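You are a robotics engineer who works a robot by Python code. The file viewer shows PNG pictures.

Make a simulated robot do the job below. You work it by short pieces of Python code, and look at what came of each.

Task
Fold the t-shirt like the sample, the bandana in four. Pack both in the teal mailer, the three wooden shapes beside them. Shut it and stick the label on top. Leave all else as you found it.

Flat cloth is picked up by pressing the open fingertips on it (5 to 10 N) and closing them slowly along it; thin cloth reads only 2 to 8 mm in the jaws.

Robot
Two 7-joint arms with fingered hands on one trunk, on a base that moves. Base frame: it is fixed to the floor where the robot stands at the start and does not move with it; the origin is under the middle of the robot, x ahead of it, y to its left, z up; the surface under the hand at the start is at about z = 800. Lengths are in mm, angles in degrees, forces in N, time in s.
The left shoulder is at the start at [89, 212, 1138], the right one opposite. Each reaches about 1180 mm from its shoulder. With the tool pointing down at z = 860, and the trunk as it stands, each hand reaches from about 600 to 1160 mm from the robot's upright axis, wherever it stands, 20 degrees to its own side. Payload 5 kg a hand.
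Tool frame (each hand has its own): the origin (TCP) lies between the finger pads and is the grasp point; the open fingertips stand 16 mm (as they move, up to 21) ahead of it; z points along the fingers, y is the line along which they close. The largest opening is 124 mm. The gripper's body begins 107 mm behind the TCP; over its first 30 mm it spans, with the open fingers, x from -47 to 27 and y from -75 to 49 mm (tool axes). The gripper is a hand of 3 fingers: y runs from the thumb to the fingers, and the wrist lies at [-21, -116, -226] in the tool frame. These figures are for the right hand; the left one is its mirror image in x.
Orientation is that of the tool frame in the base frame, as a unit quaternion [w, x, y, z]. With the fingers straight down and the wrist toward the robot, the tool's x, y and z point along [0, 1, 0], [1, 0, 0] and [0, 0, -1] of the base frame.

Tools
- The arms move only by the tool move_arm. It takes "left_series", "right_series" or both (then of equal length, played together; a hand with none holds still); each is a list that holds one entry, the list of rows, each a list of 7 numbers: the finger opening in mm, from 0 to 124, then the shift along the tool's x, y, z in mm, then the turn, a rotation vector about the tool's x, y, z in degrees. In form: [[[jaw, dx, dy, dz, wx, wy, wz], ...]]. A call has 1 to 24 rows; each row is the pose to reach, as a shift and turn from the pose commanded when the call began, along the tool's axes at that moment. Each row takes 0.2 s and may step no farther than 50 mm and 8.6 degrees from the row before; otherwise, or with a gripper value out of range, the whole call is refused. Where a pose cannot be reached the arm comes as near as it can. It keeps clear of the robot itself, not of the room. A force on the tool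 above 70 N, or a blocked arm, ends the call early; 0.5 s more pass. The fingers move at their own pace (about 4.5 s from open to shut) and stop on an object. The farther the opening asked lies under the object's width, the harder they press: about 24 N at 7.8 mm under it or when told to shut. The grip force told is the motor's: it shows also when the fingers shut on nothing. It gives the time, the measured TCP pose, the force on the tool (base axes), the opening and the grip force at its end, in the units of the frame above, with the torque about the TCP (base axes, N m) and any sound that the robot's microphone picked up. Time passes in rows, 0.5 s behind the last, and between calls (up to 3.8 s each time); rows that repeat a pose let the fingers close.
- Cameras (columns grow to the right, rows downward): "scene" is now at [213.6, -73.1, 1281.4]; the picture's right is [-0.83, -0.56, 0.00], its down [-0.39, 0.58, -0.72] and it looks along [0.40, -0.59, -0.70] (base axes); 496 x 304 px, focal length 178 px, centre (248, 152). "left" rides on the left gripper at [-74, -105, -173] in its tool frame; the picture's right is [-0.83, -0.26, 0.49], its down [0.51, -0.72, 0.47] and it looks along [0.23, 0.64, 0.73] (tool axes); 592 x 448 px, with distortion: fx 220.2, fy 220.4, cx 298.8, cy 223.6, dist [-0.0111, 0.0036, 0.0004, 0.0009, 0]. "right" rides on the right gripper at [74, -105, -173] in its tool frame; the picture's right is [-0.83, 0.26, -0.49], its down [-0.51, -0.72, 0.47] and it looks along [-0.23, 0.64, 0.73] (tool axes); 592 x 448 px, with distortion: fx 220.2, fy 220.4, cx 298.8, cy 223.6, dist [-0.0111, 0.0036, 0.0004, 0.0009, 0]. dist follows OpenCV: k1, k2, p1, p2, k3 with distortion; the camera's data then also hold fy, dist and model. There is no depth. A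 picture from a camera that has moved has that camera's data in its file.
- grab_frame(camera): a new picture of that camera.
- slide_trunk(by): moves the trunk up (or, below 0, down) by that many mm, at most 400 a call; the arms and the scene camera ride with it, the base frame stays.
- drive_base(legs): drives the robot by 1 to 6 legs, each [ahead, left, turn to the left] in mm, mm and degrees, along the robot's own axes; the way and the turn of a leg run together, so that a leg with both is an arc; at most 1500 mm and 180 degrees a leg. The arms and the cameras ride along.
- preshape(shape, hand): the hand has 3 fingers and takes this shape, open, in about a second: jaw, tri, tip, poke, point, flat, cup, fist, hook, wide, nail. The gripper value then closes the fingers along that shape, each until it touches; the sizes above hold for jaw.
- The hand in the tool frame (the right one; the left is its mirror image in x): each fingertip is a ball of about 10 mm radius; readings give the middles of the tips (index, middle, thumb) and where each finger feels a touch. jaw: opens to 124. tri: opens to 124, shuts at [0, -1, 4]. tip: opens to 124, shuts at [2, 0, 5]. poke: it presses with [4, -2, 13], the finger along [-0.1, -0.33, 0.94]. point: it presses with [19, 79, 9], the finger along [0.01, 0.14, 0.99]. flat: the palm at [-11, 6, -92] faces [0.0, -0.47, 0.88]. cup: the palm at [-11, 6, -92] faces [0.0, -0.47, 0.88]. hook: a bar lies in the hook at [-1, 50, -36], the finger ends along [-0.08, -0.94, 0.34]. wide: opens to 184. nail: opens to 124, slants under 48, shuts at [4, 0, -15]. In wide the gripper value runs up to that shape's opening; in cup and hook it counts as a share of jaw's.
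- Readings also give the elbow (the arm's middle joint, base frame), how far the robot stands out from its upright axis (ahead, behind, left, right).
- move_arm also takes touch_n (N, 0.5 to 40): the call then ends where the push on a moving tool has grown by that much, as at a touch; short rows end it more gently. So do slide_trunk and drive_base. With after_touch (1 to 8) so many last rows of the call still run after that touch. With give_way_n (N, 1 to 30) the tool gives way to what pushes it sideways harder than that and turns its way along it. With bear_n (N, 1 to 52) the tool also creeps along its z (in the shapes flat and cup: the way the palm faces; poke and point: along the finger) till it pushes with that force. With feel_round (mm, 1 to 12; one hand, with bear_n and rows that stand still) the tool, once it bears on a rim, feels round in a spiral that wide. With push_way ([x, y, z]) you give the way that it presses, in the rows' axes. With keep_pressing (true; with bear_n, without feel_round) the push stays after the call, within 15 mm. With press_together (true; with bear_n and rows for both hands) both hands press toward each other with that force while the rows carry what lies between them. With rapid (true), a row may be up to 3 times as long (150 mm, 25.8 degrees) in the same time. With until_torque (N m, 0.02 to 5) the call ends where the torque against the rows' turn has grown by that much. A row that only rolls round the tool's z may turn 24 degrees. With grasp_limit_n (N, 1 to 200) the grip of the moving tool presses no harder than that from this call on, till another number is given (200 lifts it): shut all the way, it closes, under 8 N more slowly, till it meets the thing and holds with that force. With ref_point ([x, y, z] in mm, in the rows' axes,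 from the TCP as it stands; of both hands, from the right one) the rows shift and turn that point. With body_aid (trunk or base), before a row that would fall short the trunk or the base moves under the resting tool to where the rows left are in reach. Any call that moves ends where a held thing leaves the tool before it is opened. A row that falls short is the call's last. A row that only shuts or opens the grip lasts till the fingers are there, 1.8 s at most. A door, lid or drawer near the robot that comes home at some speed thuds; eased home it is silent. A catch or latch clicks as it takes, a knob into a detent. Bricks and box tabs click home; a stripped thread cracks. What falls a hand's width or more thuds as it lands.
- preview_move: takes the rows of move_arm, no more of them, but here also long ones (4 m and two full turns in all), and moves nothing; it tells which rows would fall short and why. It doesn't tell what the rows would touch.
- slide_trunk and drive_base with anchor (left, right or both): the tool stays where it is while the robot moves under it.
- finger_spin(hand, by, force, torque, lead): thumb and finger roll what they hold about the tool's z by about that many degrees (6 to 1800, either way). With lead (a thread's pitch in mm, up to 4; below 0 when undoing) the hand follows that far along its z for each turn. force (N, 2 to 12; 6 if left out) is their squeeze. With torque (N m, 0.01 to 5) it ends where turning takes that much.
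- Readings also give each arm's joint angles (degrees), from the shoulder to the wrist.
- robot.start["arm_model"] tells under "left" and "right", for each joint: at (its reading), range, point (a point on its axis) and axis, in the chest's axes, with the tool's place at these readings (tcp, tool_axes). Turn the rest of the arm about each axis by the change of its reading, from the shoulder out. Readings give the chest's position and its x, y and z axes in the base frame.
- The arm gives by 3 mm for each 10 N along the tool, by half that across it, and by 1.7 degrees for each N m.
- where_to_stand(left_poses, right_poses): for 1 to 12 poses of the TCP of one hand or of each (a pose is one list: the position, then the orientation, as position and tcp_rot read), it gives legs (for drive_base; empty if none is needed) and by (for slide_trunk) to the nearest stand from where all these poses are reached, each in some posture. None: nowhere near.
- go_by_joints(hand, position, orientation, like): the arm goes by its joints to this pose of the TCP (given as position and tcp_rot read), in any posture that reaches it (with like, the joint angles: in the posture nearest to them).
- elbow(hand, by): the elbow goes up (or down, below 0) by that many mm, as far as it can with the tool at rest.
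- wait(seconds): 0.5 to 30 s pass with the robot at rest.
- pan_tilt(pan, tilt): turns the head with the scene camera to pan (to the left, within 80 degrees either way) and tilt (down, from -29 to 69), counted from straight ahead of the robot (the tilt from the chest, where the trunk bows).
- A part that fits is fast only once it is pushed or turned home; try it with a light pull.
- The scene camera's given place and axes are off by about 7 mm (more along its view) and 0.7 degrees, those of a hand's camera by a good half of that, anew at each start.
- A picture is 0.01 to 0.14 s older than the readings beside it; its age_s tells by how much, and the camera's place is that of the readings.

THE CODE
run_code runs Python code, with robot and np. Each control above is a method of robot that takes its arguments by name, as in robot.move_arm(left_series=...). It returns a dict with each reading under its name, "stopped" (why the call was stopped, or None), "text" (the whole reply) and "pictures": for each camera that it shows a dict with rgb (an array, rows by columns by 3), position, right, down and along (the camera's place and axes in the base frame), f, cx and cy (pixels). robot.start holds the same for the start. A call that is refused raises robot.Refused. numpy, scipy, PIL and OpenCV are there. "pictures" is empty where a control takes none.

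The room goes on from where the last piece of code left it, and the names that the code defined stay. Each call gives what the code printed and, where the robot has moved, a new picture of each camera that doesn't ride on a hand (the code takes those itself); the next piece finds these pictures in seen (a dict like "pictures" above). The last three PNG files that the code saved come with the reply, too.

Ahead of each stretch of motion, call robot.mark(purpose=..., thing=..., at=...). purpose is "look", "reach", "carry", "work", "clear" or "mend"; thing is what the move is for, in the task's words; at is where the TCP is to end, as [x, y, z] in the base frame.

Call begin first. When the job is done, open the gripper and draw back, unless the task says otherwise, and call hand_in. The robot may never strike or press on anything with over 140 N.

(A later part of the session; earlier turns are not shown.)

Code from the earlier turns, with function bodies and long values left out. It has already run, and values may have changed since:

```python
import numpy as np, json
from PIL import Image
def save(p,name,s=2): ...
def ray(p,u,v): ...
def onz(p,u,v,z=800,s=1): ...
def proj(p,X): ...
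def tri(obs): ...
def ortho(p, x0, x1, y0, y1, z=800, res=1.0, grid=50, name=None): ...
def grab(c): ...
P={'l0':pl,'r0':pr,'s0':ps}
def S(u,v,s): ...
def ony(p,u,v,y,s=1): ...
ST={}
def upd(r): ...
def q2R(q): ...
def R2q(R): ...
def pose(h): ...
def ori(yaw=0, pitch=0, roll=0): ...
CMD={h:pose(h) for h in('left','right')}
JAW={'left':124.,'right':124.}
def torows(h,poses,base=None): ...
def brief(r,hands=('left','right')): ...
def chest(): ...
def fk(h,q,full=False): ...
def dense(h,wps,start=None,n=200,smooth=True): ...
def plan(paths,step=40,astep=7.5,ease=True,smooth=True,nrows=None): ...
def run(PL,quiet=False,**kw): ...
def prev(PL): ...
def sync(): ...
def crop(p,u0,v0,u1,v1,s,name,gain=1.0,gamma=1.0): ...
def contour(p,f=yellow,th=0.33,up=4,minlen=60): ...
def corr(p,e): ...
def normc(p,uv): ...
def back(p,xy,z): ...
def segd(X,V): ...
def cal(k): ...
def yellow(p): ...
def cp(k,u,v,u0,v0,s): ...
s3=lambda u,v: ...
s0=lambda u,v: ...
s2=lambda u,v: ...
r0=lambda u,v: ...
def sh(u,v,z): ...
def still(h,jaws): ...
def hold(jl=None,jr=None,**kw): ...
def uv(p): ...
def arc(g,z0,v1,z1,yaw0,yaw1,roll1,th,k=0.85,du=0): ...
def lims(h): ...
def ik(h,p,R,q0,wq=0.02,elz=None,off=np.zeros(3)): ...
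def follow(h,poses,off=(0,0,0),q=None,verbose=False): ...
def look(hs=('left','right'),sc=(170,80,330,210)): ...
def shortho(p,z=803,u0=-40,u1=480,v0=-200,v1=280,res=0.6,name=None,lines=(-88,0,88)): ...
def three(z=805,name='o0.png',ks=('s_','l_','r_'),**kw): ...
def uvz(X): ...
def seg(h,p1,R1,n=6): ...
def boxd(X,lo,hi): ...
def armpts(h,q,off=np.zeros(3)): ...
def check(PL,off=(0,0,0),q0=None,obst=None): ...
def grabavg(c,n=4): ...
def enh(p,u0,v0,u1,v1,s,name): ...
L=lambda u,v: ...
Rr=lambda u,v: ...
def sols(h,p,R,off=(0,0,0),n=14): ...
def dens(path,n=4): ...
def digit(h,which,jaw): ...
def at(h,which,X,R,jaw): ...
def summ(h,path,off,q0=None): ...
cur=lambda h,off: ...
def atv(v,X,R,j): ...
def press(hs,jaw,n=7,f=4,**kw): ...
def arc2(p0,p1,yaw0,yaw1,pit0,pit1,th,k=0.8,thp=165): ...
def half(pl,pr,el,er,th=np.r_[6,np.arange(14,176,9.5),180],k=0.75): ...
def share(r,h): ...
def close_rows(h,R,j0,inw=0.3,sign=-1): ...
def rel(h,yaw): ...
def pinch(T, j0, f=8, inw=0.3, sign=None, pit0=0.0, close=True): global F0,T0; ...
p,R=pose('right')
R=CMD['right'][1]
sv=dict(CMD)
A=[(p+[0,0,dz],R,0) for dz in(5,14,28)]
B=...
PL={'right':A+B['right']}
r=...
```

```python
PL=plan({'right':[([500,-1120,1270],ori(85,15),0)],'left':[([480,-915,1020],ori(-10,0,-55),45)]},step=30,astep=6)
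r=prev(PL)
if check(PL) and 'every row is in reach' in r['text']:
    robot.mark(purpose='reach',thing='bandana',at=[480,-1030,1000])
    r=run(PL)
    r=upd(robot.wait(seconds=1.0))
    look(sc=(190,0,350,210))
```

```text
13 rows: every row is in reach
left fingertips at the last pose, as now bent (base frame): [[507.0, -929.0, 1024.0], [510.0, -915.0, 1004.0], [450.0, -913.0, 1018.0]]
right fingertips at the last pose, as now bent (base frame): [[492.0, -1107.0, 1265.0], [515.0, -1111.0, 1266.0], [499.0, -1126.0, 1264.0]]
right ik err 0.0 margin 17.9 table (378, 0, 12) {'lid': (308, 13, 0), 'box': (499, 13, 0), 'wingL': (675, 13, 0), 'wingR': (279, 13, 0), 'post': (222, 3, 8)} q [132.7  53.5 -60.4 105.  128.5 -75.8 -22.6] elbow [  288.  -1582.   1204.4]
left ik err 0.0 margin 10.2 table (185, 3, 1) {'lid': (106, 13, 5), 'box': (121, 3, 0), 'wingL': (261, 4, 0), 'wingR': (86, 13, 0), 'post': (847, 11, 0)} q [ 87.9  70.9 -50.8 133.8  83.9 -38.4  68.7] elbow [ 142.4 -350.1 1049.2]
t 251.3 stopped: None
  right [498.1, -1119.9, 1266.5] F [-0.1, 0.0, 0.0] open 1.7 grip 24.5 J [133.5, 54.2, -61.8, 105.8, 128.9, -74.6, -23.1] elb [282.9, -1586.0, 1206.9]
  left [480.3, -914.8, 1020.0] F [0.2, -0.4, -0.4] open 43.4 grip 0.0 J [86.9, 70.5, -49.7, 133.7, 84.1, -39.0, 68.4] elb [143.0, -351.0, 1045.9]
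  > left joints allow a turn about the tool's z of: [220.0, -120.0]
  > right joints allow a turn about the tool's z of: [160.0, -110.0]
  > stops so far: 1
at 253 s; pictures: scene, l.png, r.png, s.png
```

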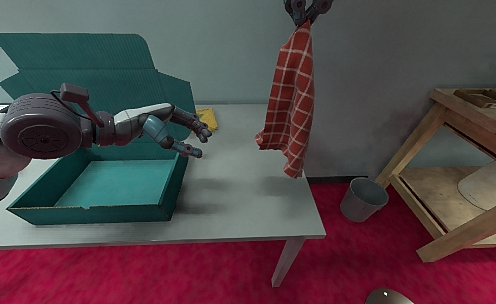

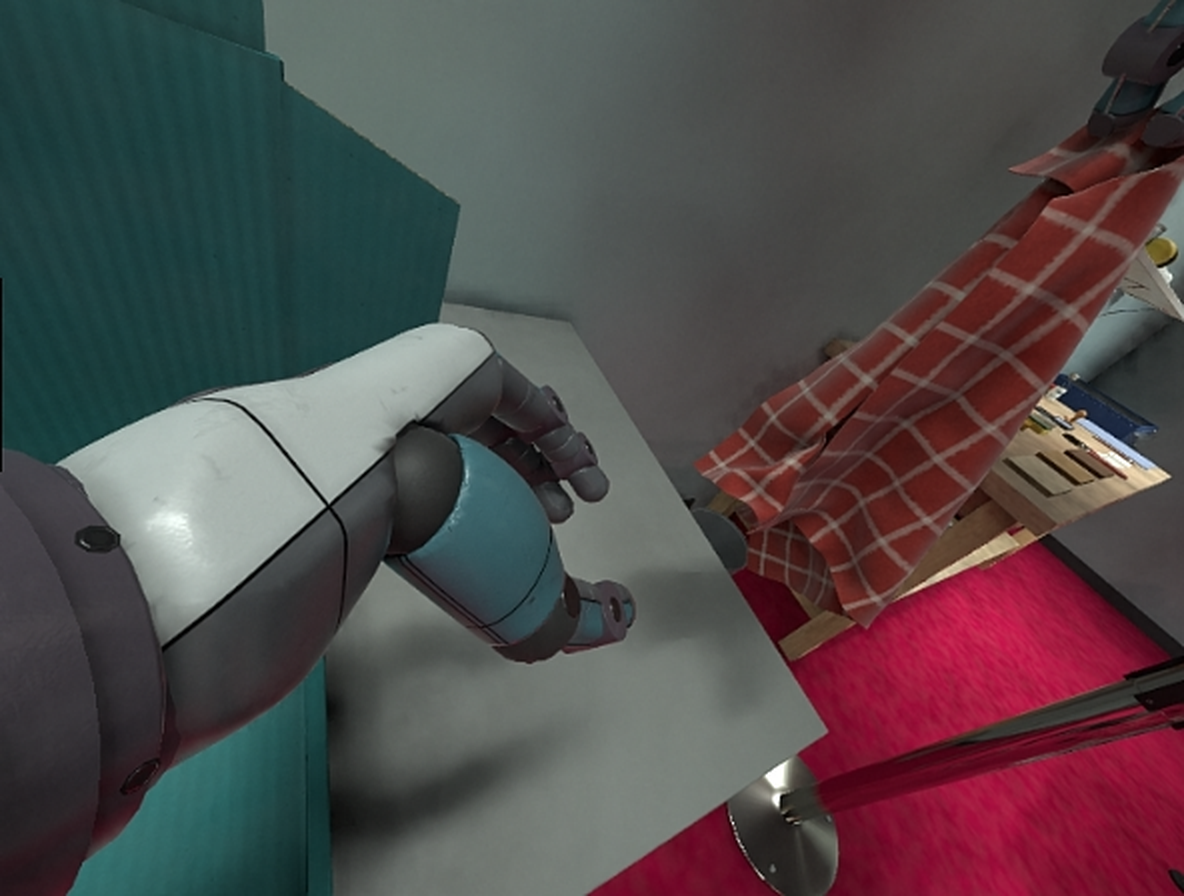

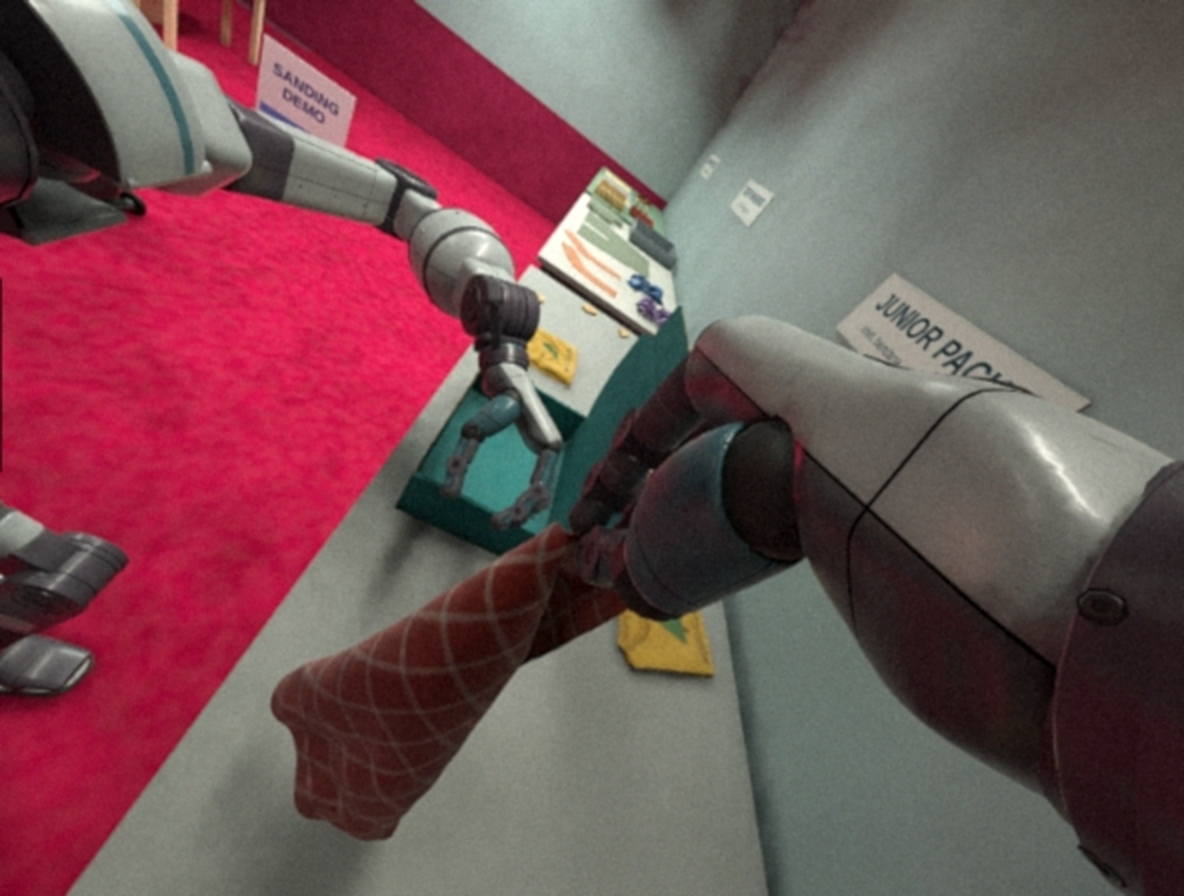

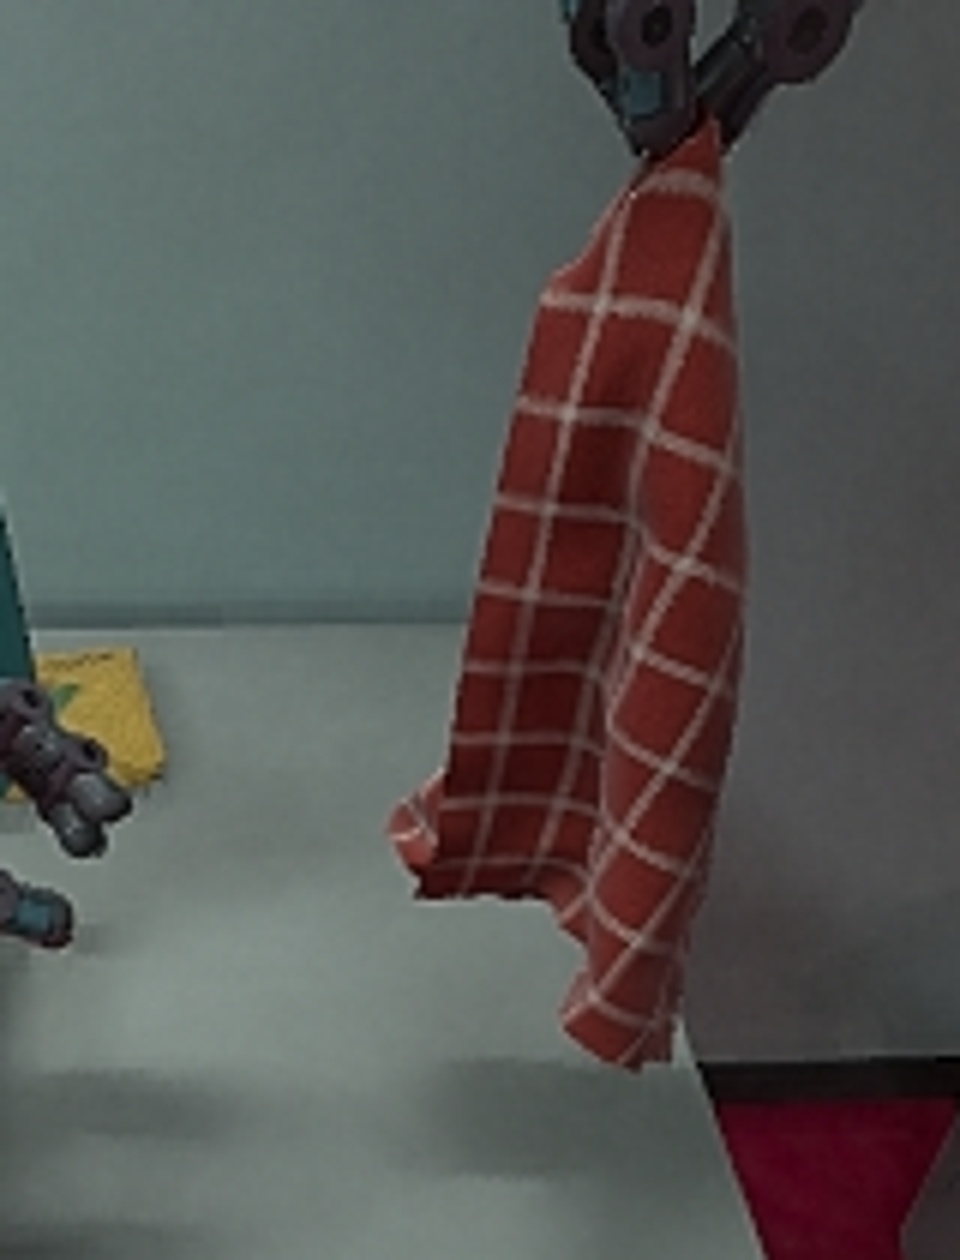

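```python
print(pose('left'), pose('right'))
print(CMD, JAW)
```

```text
(array([ 480.6, -914.7, 1019.6]), Rotation.from_matrix(array([[ 0.1,  1. , -0.1],
                            [ 0.6, -0.2, -0.8],
                            [-0.8, -0. , -0.6]]))) (array([  498.7, -1119.4,  1266.1]), Rotation.from_matrix(array([[-1. ,  0.1,  0. ],
                            [ 0.1,  1. ,  0.3],
                            [-0. ,  0.3, -1. ]])))
{'left': (array([ 480., -915., 1020.]), Rotation.from_matrix(array([[ 0.1,  1. , -0.1],
                            [ 0.6, -0.2, -0.8],
                            [-0.8,  0. , -0.6]]))), 'right': (array([  500., -1120.,  1270.]), Rotation.from_matrix(array([[-1. ,  0.1,  0. ],
                            [ 0.1,  1. ,  0.3],
                            [-0. ,  0.3, -1. ]])))} {'left': 45.0, 'right': 0.0}
at 253 s; pictures: none, as the robot has not moved
```

```python
np.set_printoptions(precision=2,suppress=True)
look(sc=(190,0,350,170))
crop(P['l_'],150,100,500,400,3,'l.png')
save(P['r_'],'r.png')
for k in ['s_','l_','r_']:
    c=cal(k); print(k,np.array(c['position']),np.array(c['along']))
```

```text
s_ [  138.81 -1006.47  1296.91] [ 0.73 -0.06 -0.68]
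l_ [ 393.2  -795.16 1183.83] [ 0.55 -0.57 -0.61]
r_ [  412.13 -1257.75  1407.73] [ 0.31  0.78 -0.53]
at 253 s; pictures: s.png, l.png, r.png
```

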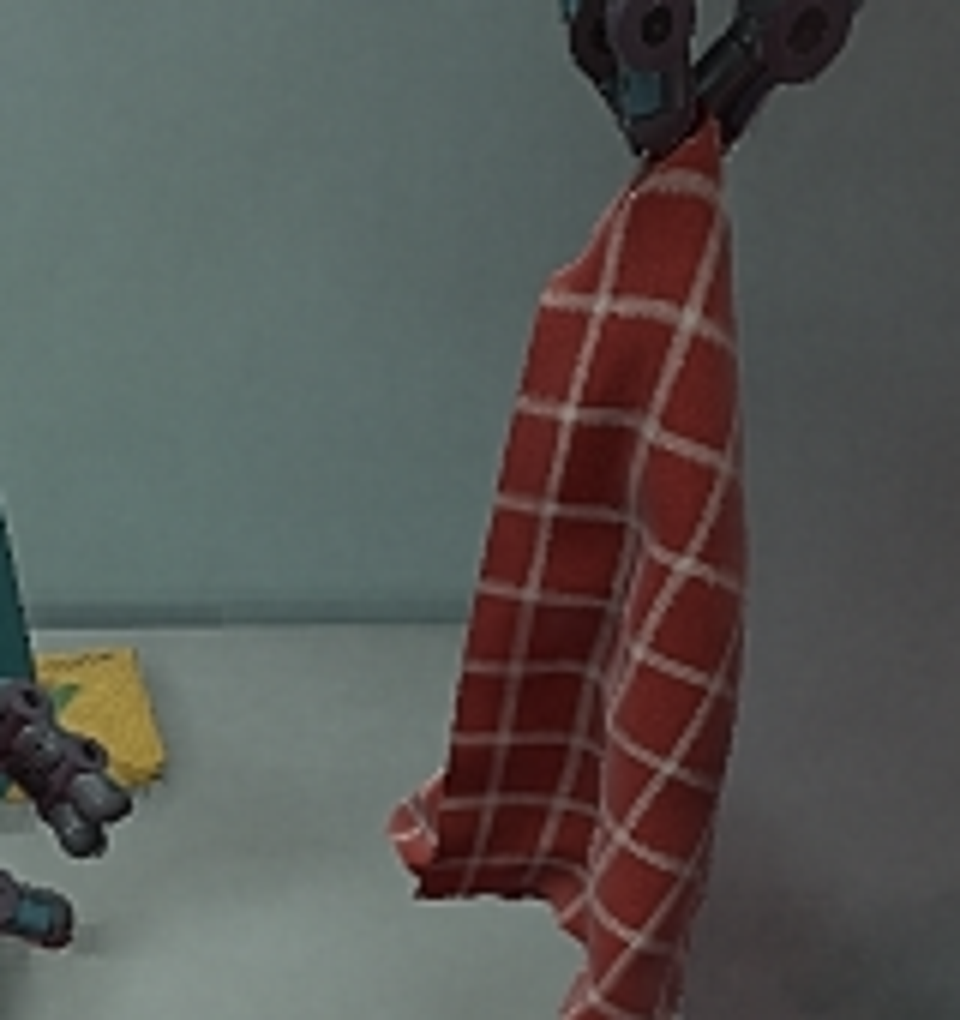

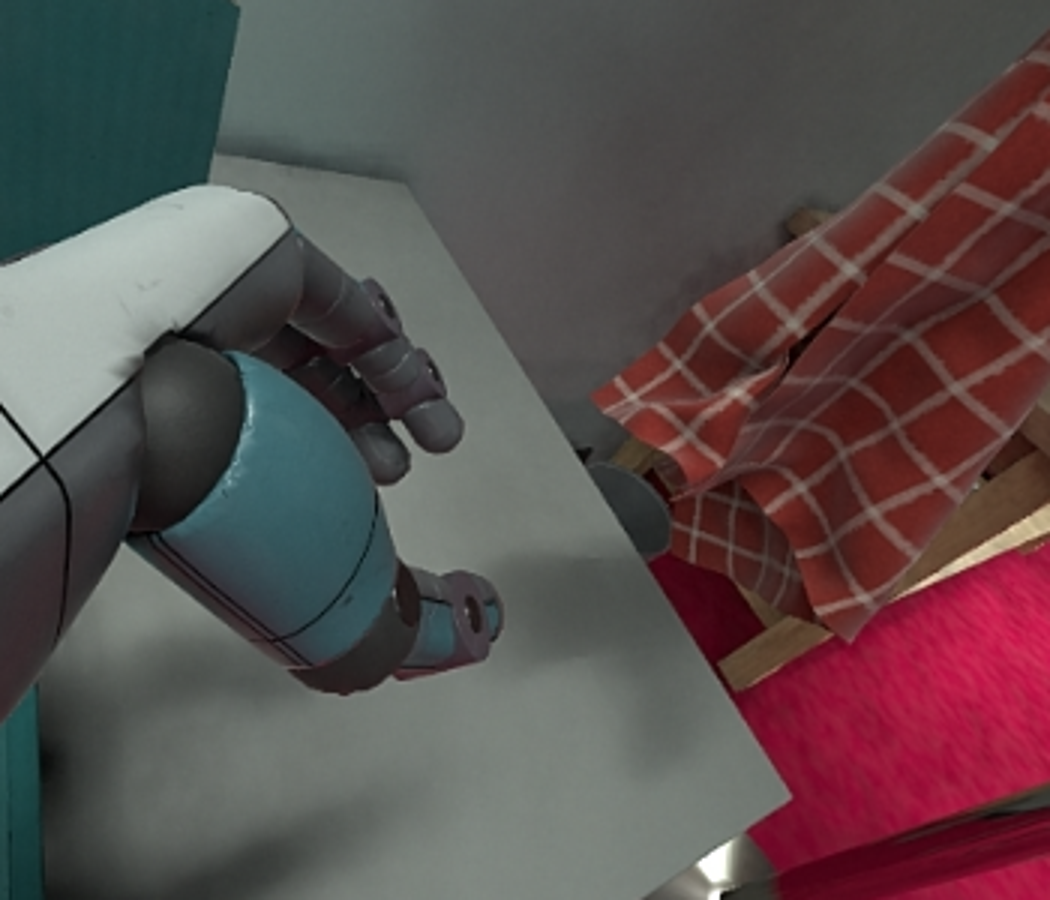

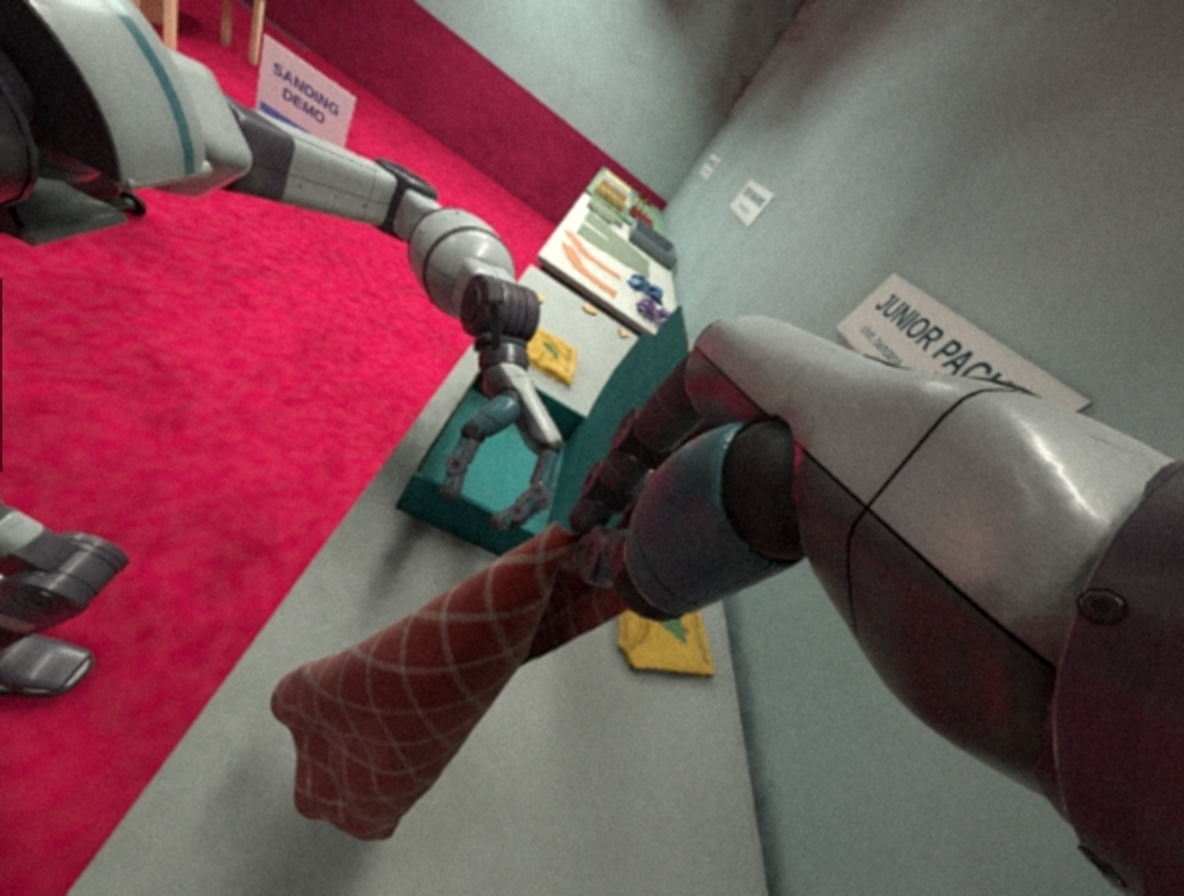

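```python
P['l_']=grabavg('left',4); P['s_']=grabavg('scene',4)
crop(P['l_'],330,180,450,320,8,'l.png',gain=1.4)
crop(P['s_'],240,100,320,190,12,'s.png',gain=1.4)
B,e=tri([cp('s_',415,897,190,0,6),cp('l_',668,500,150,100,3)]);print(B,e)
D,e=tri([cp('s_',388,828,190,0,6),cp('l_',590,398,150,100,3)]);print(D,e)
```

```text
[  479.85 -1062.15   990.32] [0.9124625636078408, 0.912462563607877]
[  543.23 -1058.22   985.52] [4.480871801298935, 4.480871801299143]
at 253 s; pictures: l.png, s.png
```

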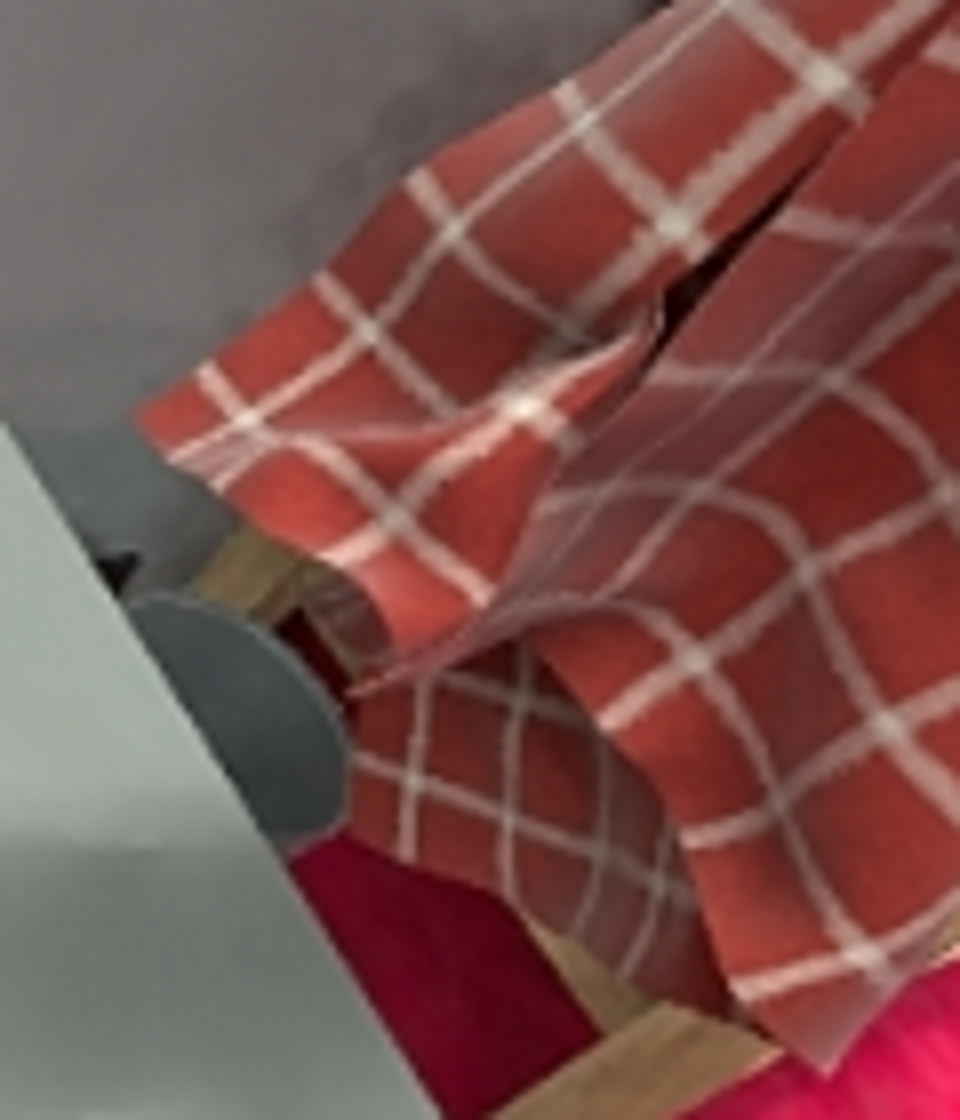

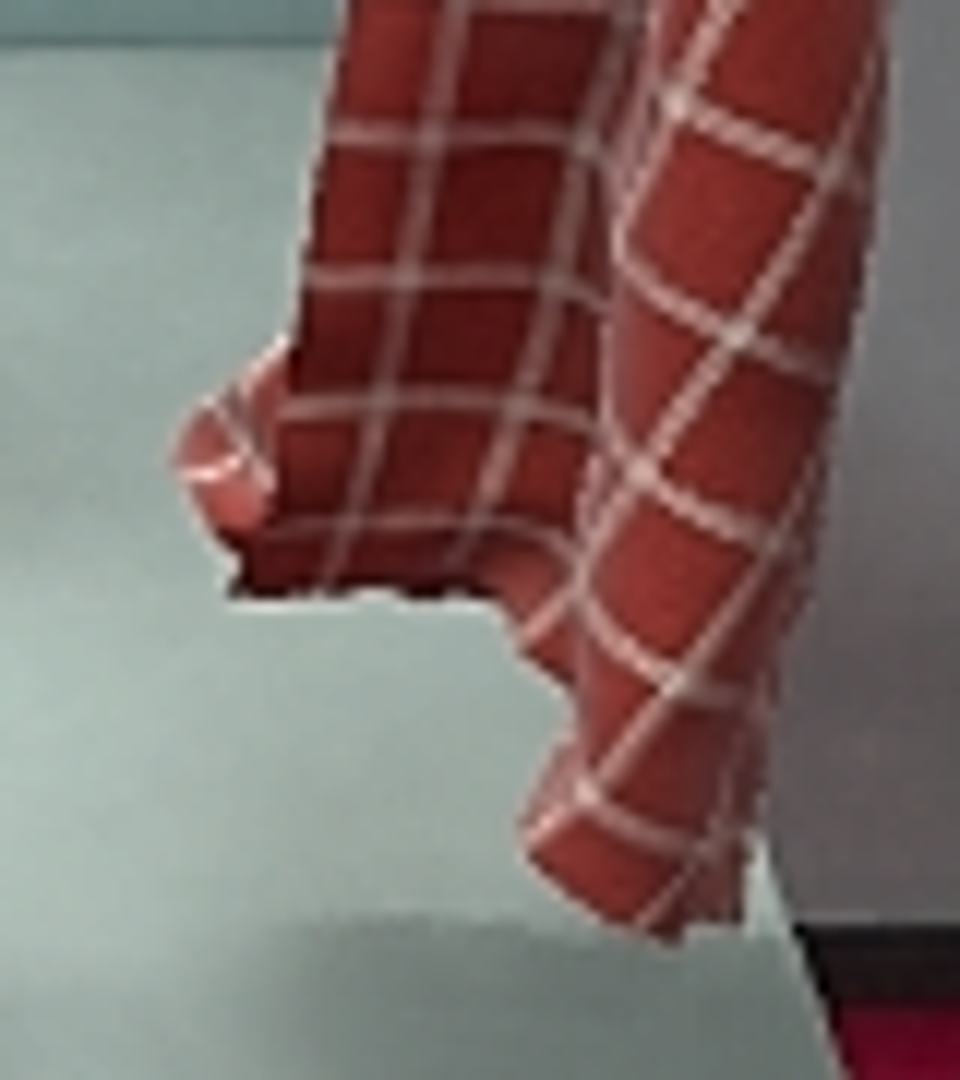

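```python
def T2(su,sv,lu,lv,n=''):
    X,e=tri([cp('s_',su,sv,240,100,12),cp('l_',lu,lv,330,180,8)]);print(n,X,round(e[0],1));return X
T2(228,600,348,693,'B')
T2(350,522,510,605,'r1c1')
T2(478,520,603,598,'r1c2')
T2(582,588,695,662,'r1c3')
T2(283,410,540,505,'r2e')
T2(380,400,600,490,'r2c1')
T2(515,405,695,492,'r2c2')
T2(303,275,650,380,'r3e')
T2(403,275,735,378,'r3c1')
T2(555,280,833,380,'r3c2')
T2(522,648,603,722,'c3 bottom')
T2(205,400,400,515,'D fold x?')
T2(240,462,400,518,'D fold x2?')
T2(185,470,325,558,'D fold edge')
T2(270,490,485,600,'D fold ..')
T2(285,345,525,405,'D fold up')
print(ST['left_joint angles'])
```

```text
B [  478.7  -1061.72   990.95] 0.0
r1c1 [  477.81 -1086.3   1012.79] 0.5
r1c2 [  475.1  -1112.6   1013.84] 0.3
r1c3 [  459.79 -1131.96  1008.62] 1.3
r2e [  482.3  -1071.02  1038.52] 0.0
r2c1 [  483.58 -1090.91  1038.81] 0.2
r2c2 [  479.95 -1117.82  1039.08] 0.1
r3e [  485.8  -1073.36  1066.95] 1.0
r3c1 [  482.41 -1092.23  1069.06] 0.5
r3c2 [  479.44 -1121.31  1069.23] 0.0
c3 bottom [  460.05 -1121.87   991.5 ] 0.8
D fold x? [  494.09 -1056.06  1028.79] 3.5
D fold x2? [  494.85 -1065.3   1017.85] 1.7
D fold edge [  496.29 -1053.2   1011.35] 1.4
D fold .. [  476.71 -1068.46  1021.41] 0.9
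D fold up [  496.22 -1073.09  1046.12] 1.3
[86.9, 70.5, -49.7, 133.7, 84.0, -39.1, 68.4]
at 253 s; pictures: none, as the robot has not moved
```

```python
for a in [(200,505,362,588),(235,540,385,632),(245,560,382,660)]: T2(*a,'Dedge')
print(lims('left'))
for yaw,roll in [(25,-90),(15,-90),(25,-80),(10,-80),(0,-85)]:
    R=ori(yaw,0,roll)
    tgt=at('left','index',(491,-1084,1003),R,40)
    pre=at('left','index',(491,-1020,985),R,40)
    PL=plan({'left':[pre,tgt]})
    for off in [(0,0,0),(-100,0,0)]:
        print(yaw,roll,off,end=' '); check(PL,off)
```

```text
Dedge [  488.14 -1056.02  1010.25] 0.3
Dedge [  482.44 -1062.97  1004.37] 0.2
Dedge [  480.22 -1064.87   999.7 ] 0.9
(array([ -66.,  -23., -147.,    2., -164., -115., -172.]), array([170., 147., 147., 144., 164., 115., 172.]))
25 -90 (0, 0, 0) left ik err 10.2 margin 0.0 table (62, 5, 9) {'lid': (119, 13, 0), 'box': (60, 9, 5), 'wingL': (298, 6, 0), 'wingR': (117, 13, 0), 'post': (758, 12, 9)} q [ 55.24  31.5  -52.17 143.93 -20.51 -57.47 139.46] elbow [ 157.76 -567.13  752.62]
25 -90 (-100, 0, 0) left ik err 0.0 margin 10.2 table (90, 6, 9) {'lid': (119, 13, 0), 'box': (72, 9, 4), 'wingL': (310, 8, 0), 'wingR': (117, 13, 0), 'post': (758, 12, 9)} q [ 47.72  14.64 -31.84 132.43  -1.24 -47.52 110.54] elbow [  25.5  -690.39  691.35]
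15 -90 (0, 0, 0) left ik err 0.0 margin 0.8 table (57, 6, 8) {'lid': (119, 13, 0), 'box': (58, 9, 4), 'wingL': (297, 6, 0), 'wingR': (117, 13, 0), 'post': (780, 12, 8)} q [ 43.37  24.63 -34.01 142.47   6.46 -44.79 111.31] elbow [  86.08 -612.07  705.64]
15 -90 (-100, 0, 0) left ik err 0.0 margin 13.3 table (70, 6, 8) {'lid': (119, 13, 0), 'box': (58, 9, 4), 'wingL': (308, 8, 0), 'wingR': (117, 13, 0), 'post': (780, 12, 8)} q [ 51.19  21.71 -30.88 130.26  16.34 -40.96 105.28] elbow [  47.39 -633.11  716.55]
25 -80 (0, 0, 0) left ik err 24.1 margin 0.0 table (13, 3, 8) {'lid': (120, 13, 0), 'box': (52, 4, 8), 'wingL': (300, 6, 0), 'wingR': (118, 13, 0), 'post': (758, 12, 8)} q [ 74.47  37.59 -65.57 144.   -12.76 -68.65 145.58] elbow [ 253.53 -526.59  845.4 ]
25 -80 (-100, 0, 0) left ik err 0.0 margin 8.3 table (94, 6, 8) {'lid': (120, 13, 0), 'box': (92, 9, 4), 'wingL': (313, 8, 0), 'wingR': (118, 13, 0), 'post': (760, 12, 8)} q [ 58.43  22.82 -39.11 134.48   0.93 -60.52 116.27] elbow [  95.75 -628.08  740.97]
10 -80 (0, 0, 0) left ik err 0.0 margin 0.3 table (52, 4, 6) {'lid': (121, 13, 0), 'box': (59, 6, 6), 'wingL': (299, 6, 0), 'wingR': (119, 13, 0), 'post': (792, 13, 6)} q [ 55.65  34.32 -39.03 143.34  16.   -51.65 113.16] elbow [ 160.27 -541.82  769.88]
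10 -80 (-100, 0, 0) left ik err 0.0 margin 13.2 table (82, 5, 6) {'lid': (121, 13, 0), 'box': (75, 9, 3), 'wingL': (314, 8, 0), 'wingR': (119, 13, 0), 'post': (792, 13, 6)} q [ 62.2   31.65 -37.34 130.47  25.01 -46.12 106.67] elbow [ 106.87 -560.22  783.53]
0 -85 (0, 0, 0) left ik err 0.0 margin 5.6 table (46, 5, 6) {'lid': (119, 13, 0), 'box': (36, 6, 6), 'wingL': (295, 6, 0), 'wingR': (117, 13, 0), 'post': (800, 13, 6)} q [ 55.27  38.55 -36.94 138.37  33.03 -36.25 103.86] elbow [ 150.95 -511.64  787.83]
0 -85 (-100, 0, 0) left ik err 0.0 margin 18.9 table (65, 6, 5) {'lid': (119, 13, 0), 'box': (38, 8, 4), 'wingL': (308, 8, 0), 'wingR': (117, 13, 0), 'post': (800, 13, 6)} q [ 63.91  36.06 -38.42 125.08  44.56 -32.13  94.98] elbow [ 107.33 -529.12  806.43]
at 253 s; pictures: none, as the robot has not moved
```

```python
robot.mark(purpose='reach',thing='bandana corner',at=[470,-1080,1000])
r=upd(robot.drive_base(legs=[[-100,0,0]],anchor='both')); sync(); brief(r,('left','right'))
print(r['text'][:600])
for yaw,roll in [(25,-90),(20,-95),(20,-100)]:
    R=ori(yaw,0,roll)
    tgt=at('left','index',(491,-1084,1006),R,40)
    pre=at('left','index',(491,-1020,985),R,40)
    PL=plan({'left':[pre,tgt]})
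    print(yaw,roll,end=' '); check(PL)
look(sc=(200,20,330,160))
```

```text
t 255.4 stopped: None
  left [481.1, -915.3, 1019.2] F [0.3, -0.2, -0.4] open 43.4 grip 0.0 J [91.4, 61.1, -51.5, 119.4, 88.8, -43.3, 59.0] elb [108.9, -388.0, 1019.0]
  right [499.2, -1120.2, 1266.3] F [0.0, 0.2, -0.1] open 1.7 grip 23.9 J [133.7, 46.7, -64.7, 90.2, 127.1, -78.3, -31.4] elb [229.0, -1541.9, 1214.0]
  > stops so far: 1
time: 255.4
left_position: [481.1, -915.3, 1019.2]
left_tcp_rot: [0.295, 0.68, 0.57, -0.354]
left_wrist_force: [0.3, -0.2, -0.4]
left_torque: [0.0, -0.01, -0.02]
left_opening: 43.4
left_grip_force: 0.0
left_shape: jaw
left_fingertips: [[-9.4, 31.6, 5.4], [15.9, 31.6, 5.0], [0.6, -32.5, 4.6]]
left_joint angles: [91.4, 61.1, -51.5, 119.4, 88.8, -43.3, 59.0]
left_elbow: [108.9, -388.0, 1019.0]
right_position: [499.2, -1120.2, 1266.3]
right_tcp_rot: [0.008, 0.045, 0.99, 0.13]
right_wrist_force: [0.0, 0.2, -0.1]
right_torque: [-0.06, -0.01, 0.0]
right_opening: 1.7
right_grip_force: 23.9
right_shape
25 -90 left ik err 0.0 margin 10.1 table (89, 6, 9) {'lid': (118, 13, 0), 'box': (71, 9, 4), 'wingL': (309, 8, 0), 'wingR': (116, 13, 0), 'post': (758, 12, 9)} q [ 48.16  14.81 -31.92 132.68  -1.19 -48.01 110.82] elbow [  28.92 -689.54  692.26]
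20 -95 left ik err 0.0 margin 12.7 table (80, 6, 9) {'lid': (117, 13, 0), 'box': (53, 9, 5), 'wingL': (307, 8, 0), 'wingR': (116, 13, 0), 'post': (768, 12, 9)} q [ 45.57  14.07 -28.25 130.45   8.6  -38.98 104.73] elbow [   9.94 -693.68  685.53]
20 -100 left ik err 0.0 margin 14.1 table (70, 8, 7) {'lid': (117, 13, 0), 'box': (43, 9, 5), 'wingL': (306, 8, 0), 'wingR': (116, 13, 0), 'post': (765, 12, 9)} q [ 42.08   9.94 -25.82 128.87  11.11 -33.16 100.36] elbow [ -16.12 -726.4   673.03]
at 256 s; pictures: scene, l.png, r.png, s.png
```

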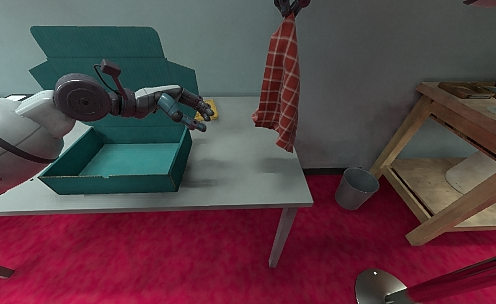

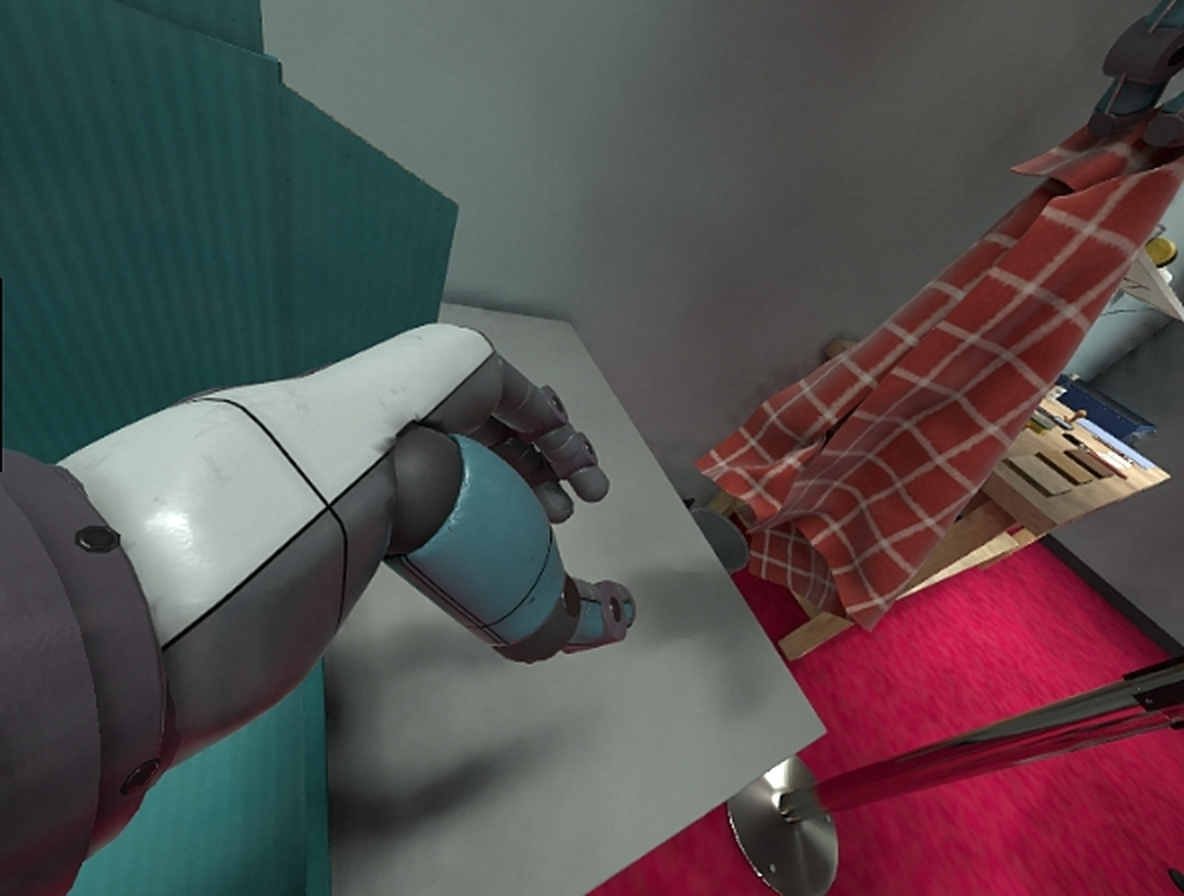

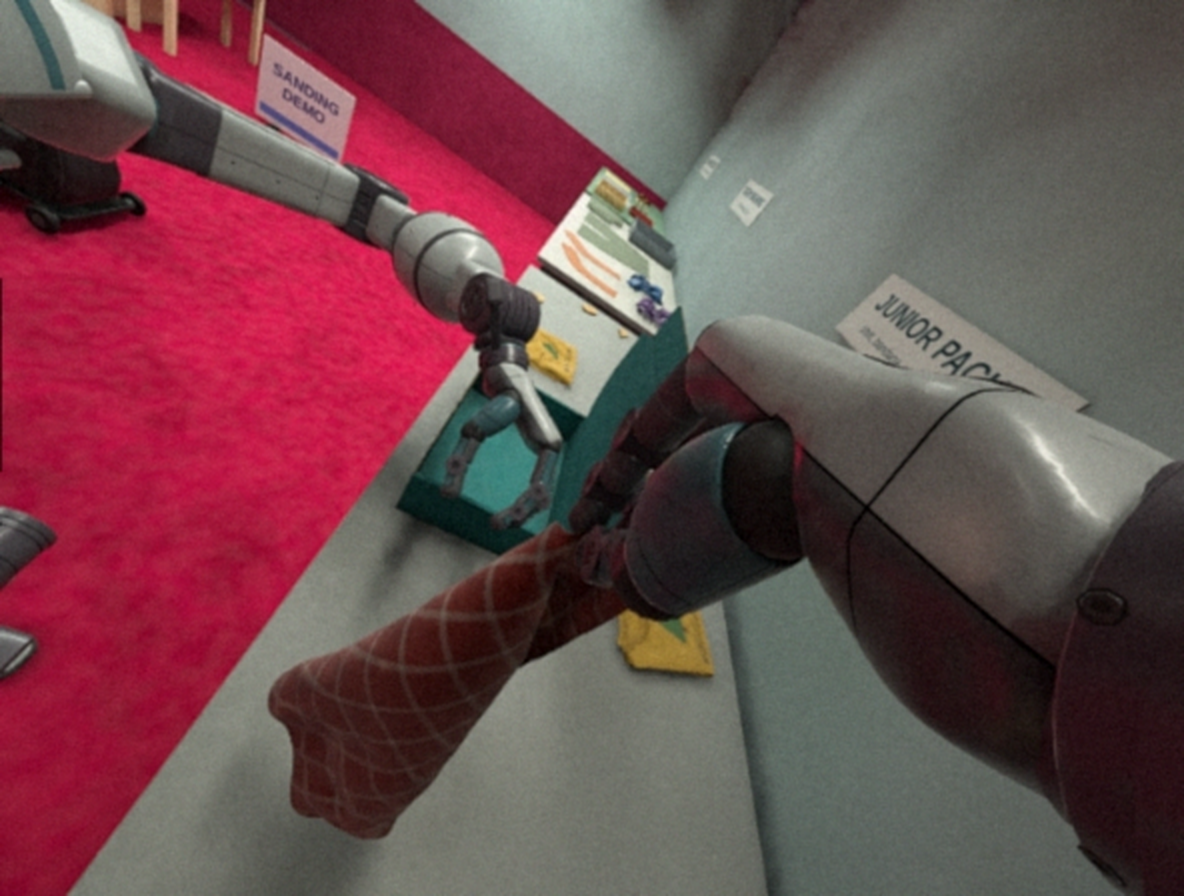

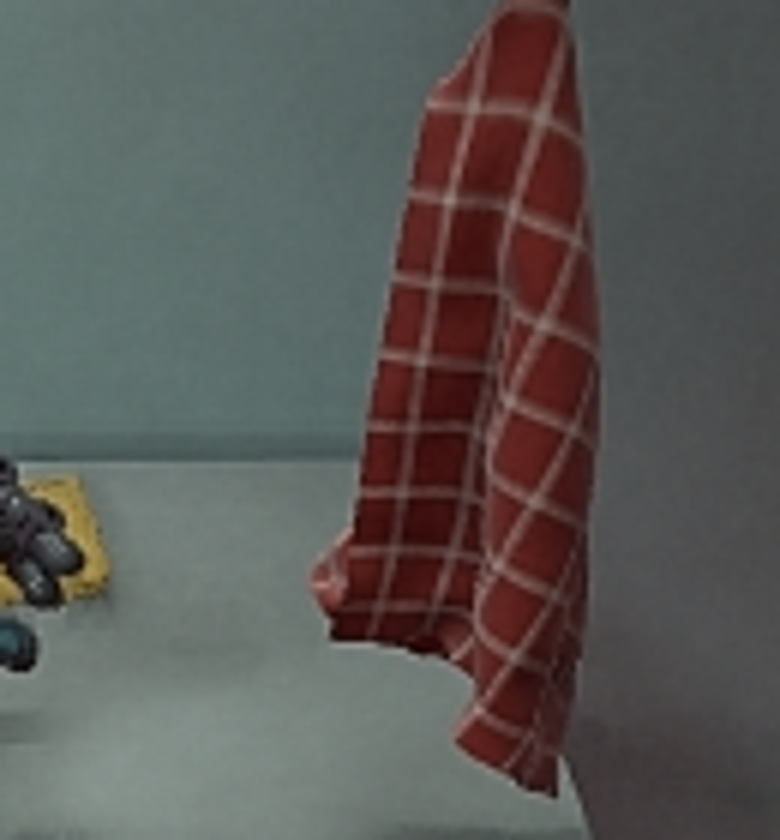

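```python
RB=ori(20,0,-92)
pre=at('left','index',(491,-1022,984),RB,32)
PL=plan({'left':[pre]},step=30)
if check(PL):
    r=run(PL)
    P['l_']=grabavg('left',3); P['s_']=grabavg('scene',3)
    crop(P['l_'],250,170,450,350,6,'l.png',gain=1.3)
    crop(P['s_'],215,90,305,165,12,'s.png',gain=1.4)
    p,R=pose('left'); print([p+R.apply(t) for t in ST['left_fingertips']])
```

```text
left ik err 0.0 margin 12.5 table (80, 6, 6) {'lid': (117, 13, 0), 'box': (67, 9, 5), 'wingL': (310, 6, 0), 'wingR': (114, 13, 0), 'post': (831, 12, 7)} q [ 45.39  26.   -26.38 131.44  12.91 -35.69 109.53] elbow [   2.42 -598.19  715.79]
t 258.3 stopped: None
  left [465.0, -1026.8, 976.0] F [0.2, -0.2, -0.8] open 33.9 grip 0.0 J [47.8, 29.8, -29.9, 131.6, 8.0, -35.3, 117.6] elb [14.9, -571.3, 734.0]
  > left joints allow a turn about the tool's z of: [360.0, -110.0]
  > stops so far: 1
[array([  490.7 , -1022.79,   983.6 ]), array([  490.95, -1022.46,   961.68]), array([  440.95, -1038.49,   975.75])]
at 258 s; pictures: scene, l.png, s.png
```

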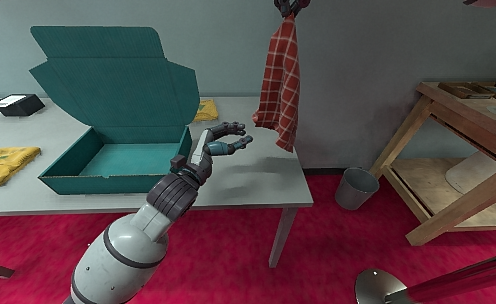

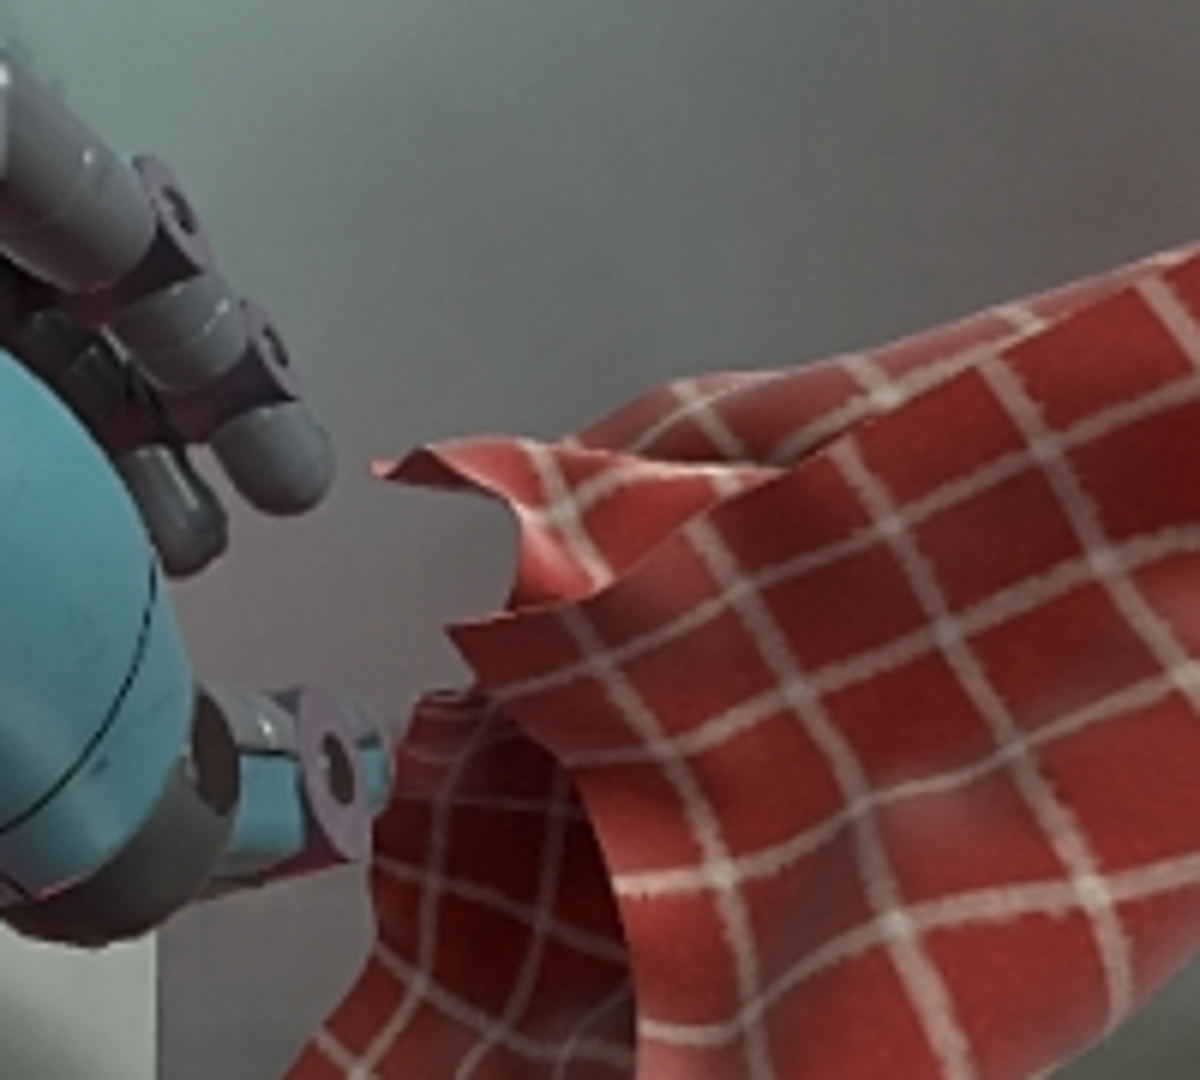

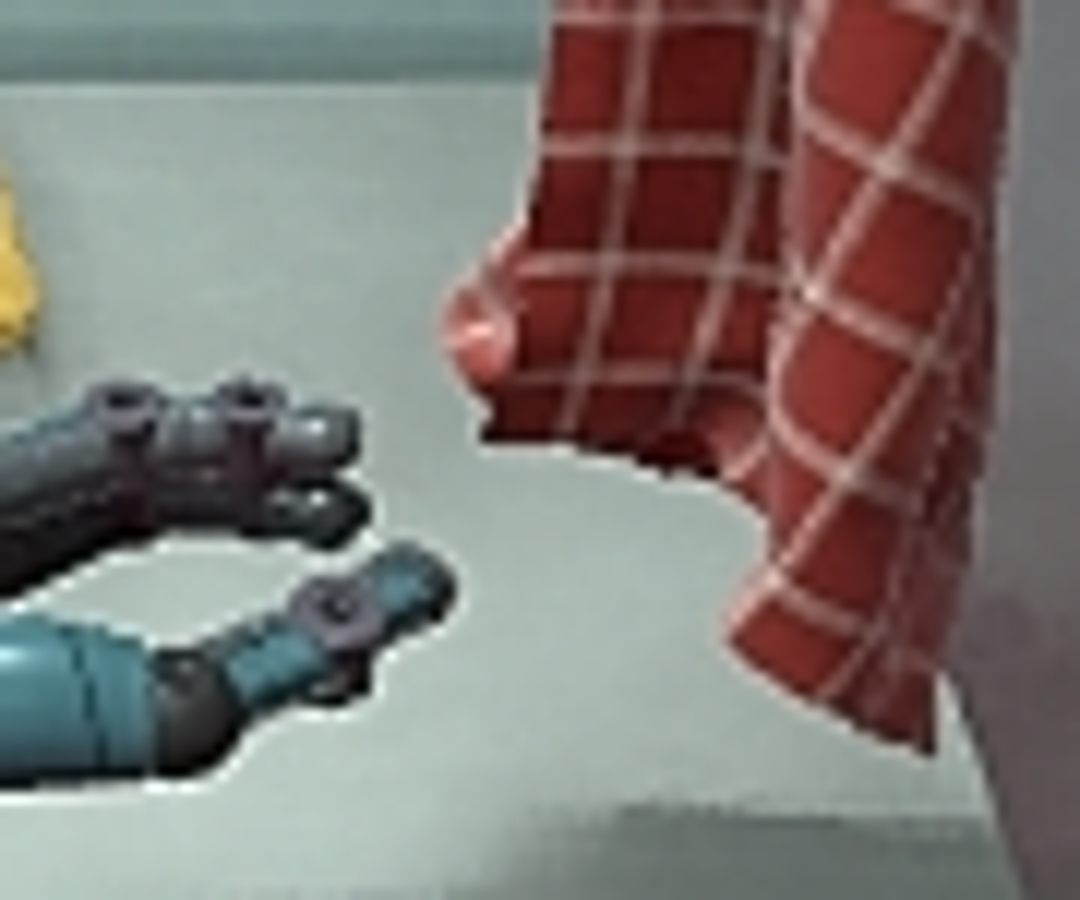

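```python
def T3(su,sv,lu,lv,n=''):
    X,e=tri([cp('s_',su,sv,215,90,12),cp('l_',lu,lv,250,170,6)]);print(n,X,round(e[0],1));return X
T3(480,440,447,626,'B')
T3(585,375,598,662,'r1c1')
T3(697,375,668,753,'r1c2')
T3(603,262,738,595,'r2c1')
T3(720,262,797,693,'r2c2')
T3(568,437,497,697,'c1 bottom')
T3(672,440,568,763,'c2 bottom')
T3(725,470,617,885,'c3 bottom')
T3(730,630,640,1030,'c4 bottom')
T3(450,335,515,505,'D line3 end')
T3(490,400,510,605,'D edge low')
T3(330,435,283,465,'index tip')
T3(335,513,190,540,'middle tip')
T3(420,578,350,765,'thumb tip')
p,R=pose('left'); tips=[p+R.apply(t) for t in ST['left_fingertips']]
print((proj(cal('l_'),tips)-[250,170]+0.5)*6); print((proj(cal('s_'),tips)-[215,90]+0.5)*12)
```

```text
B [  480.   -1062.42   992.74] 0.7
r1c1 [  479.04 -1087.29  1011.66] 0.3
r1c2 [  475.02 -1113.98  1013.19] 0.3
r2c1 [  481.62 -1090.2   1040.59] 0.7
r2c2 [  478.4  -1117.58  1040.99] 1.2
c1 bottom [  480.55 -1084.73   991.91] 1.0
c2 bottom [  478.55 -1109.84   993.62] 1.1
c3 bottom [  459.14 -1120.27   994.55] 1.6
c4 bottom [  421.71 -1113.27   986.09] 6.9
D line3 end [  493.98 -1056.03  1014.01] 1.2
D edge low [  479.57 -1064.46  1004.72] 0.7
index tip [  499.18 -1026.19   982.02] 1.4
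middle tip [  493.68 -1026.87   960.91] 1.6
thumb tip [  444.18 -1044.71   977.56] 1.0
[[287.48 470.  ]
 [184.42 524.87]
 [325.3  758.63]]
[[321.2  454.68]
 [321.39 523.72]
 [396.83 597.95]]
at 258 s; pictures: none, as the robot has not moved
```

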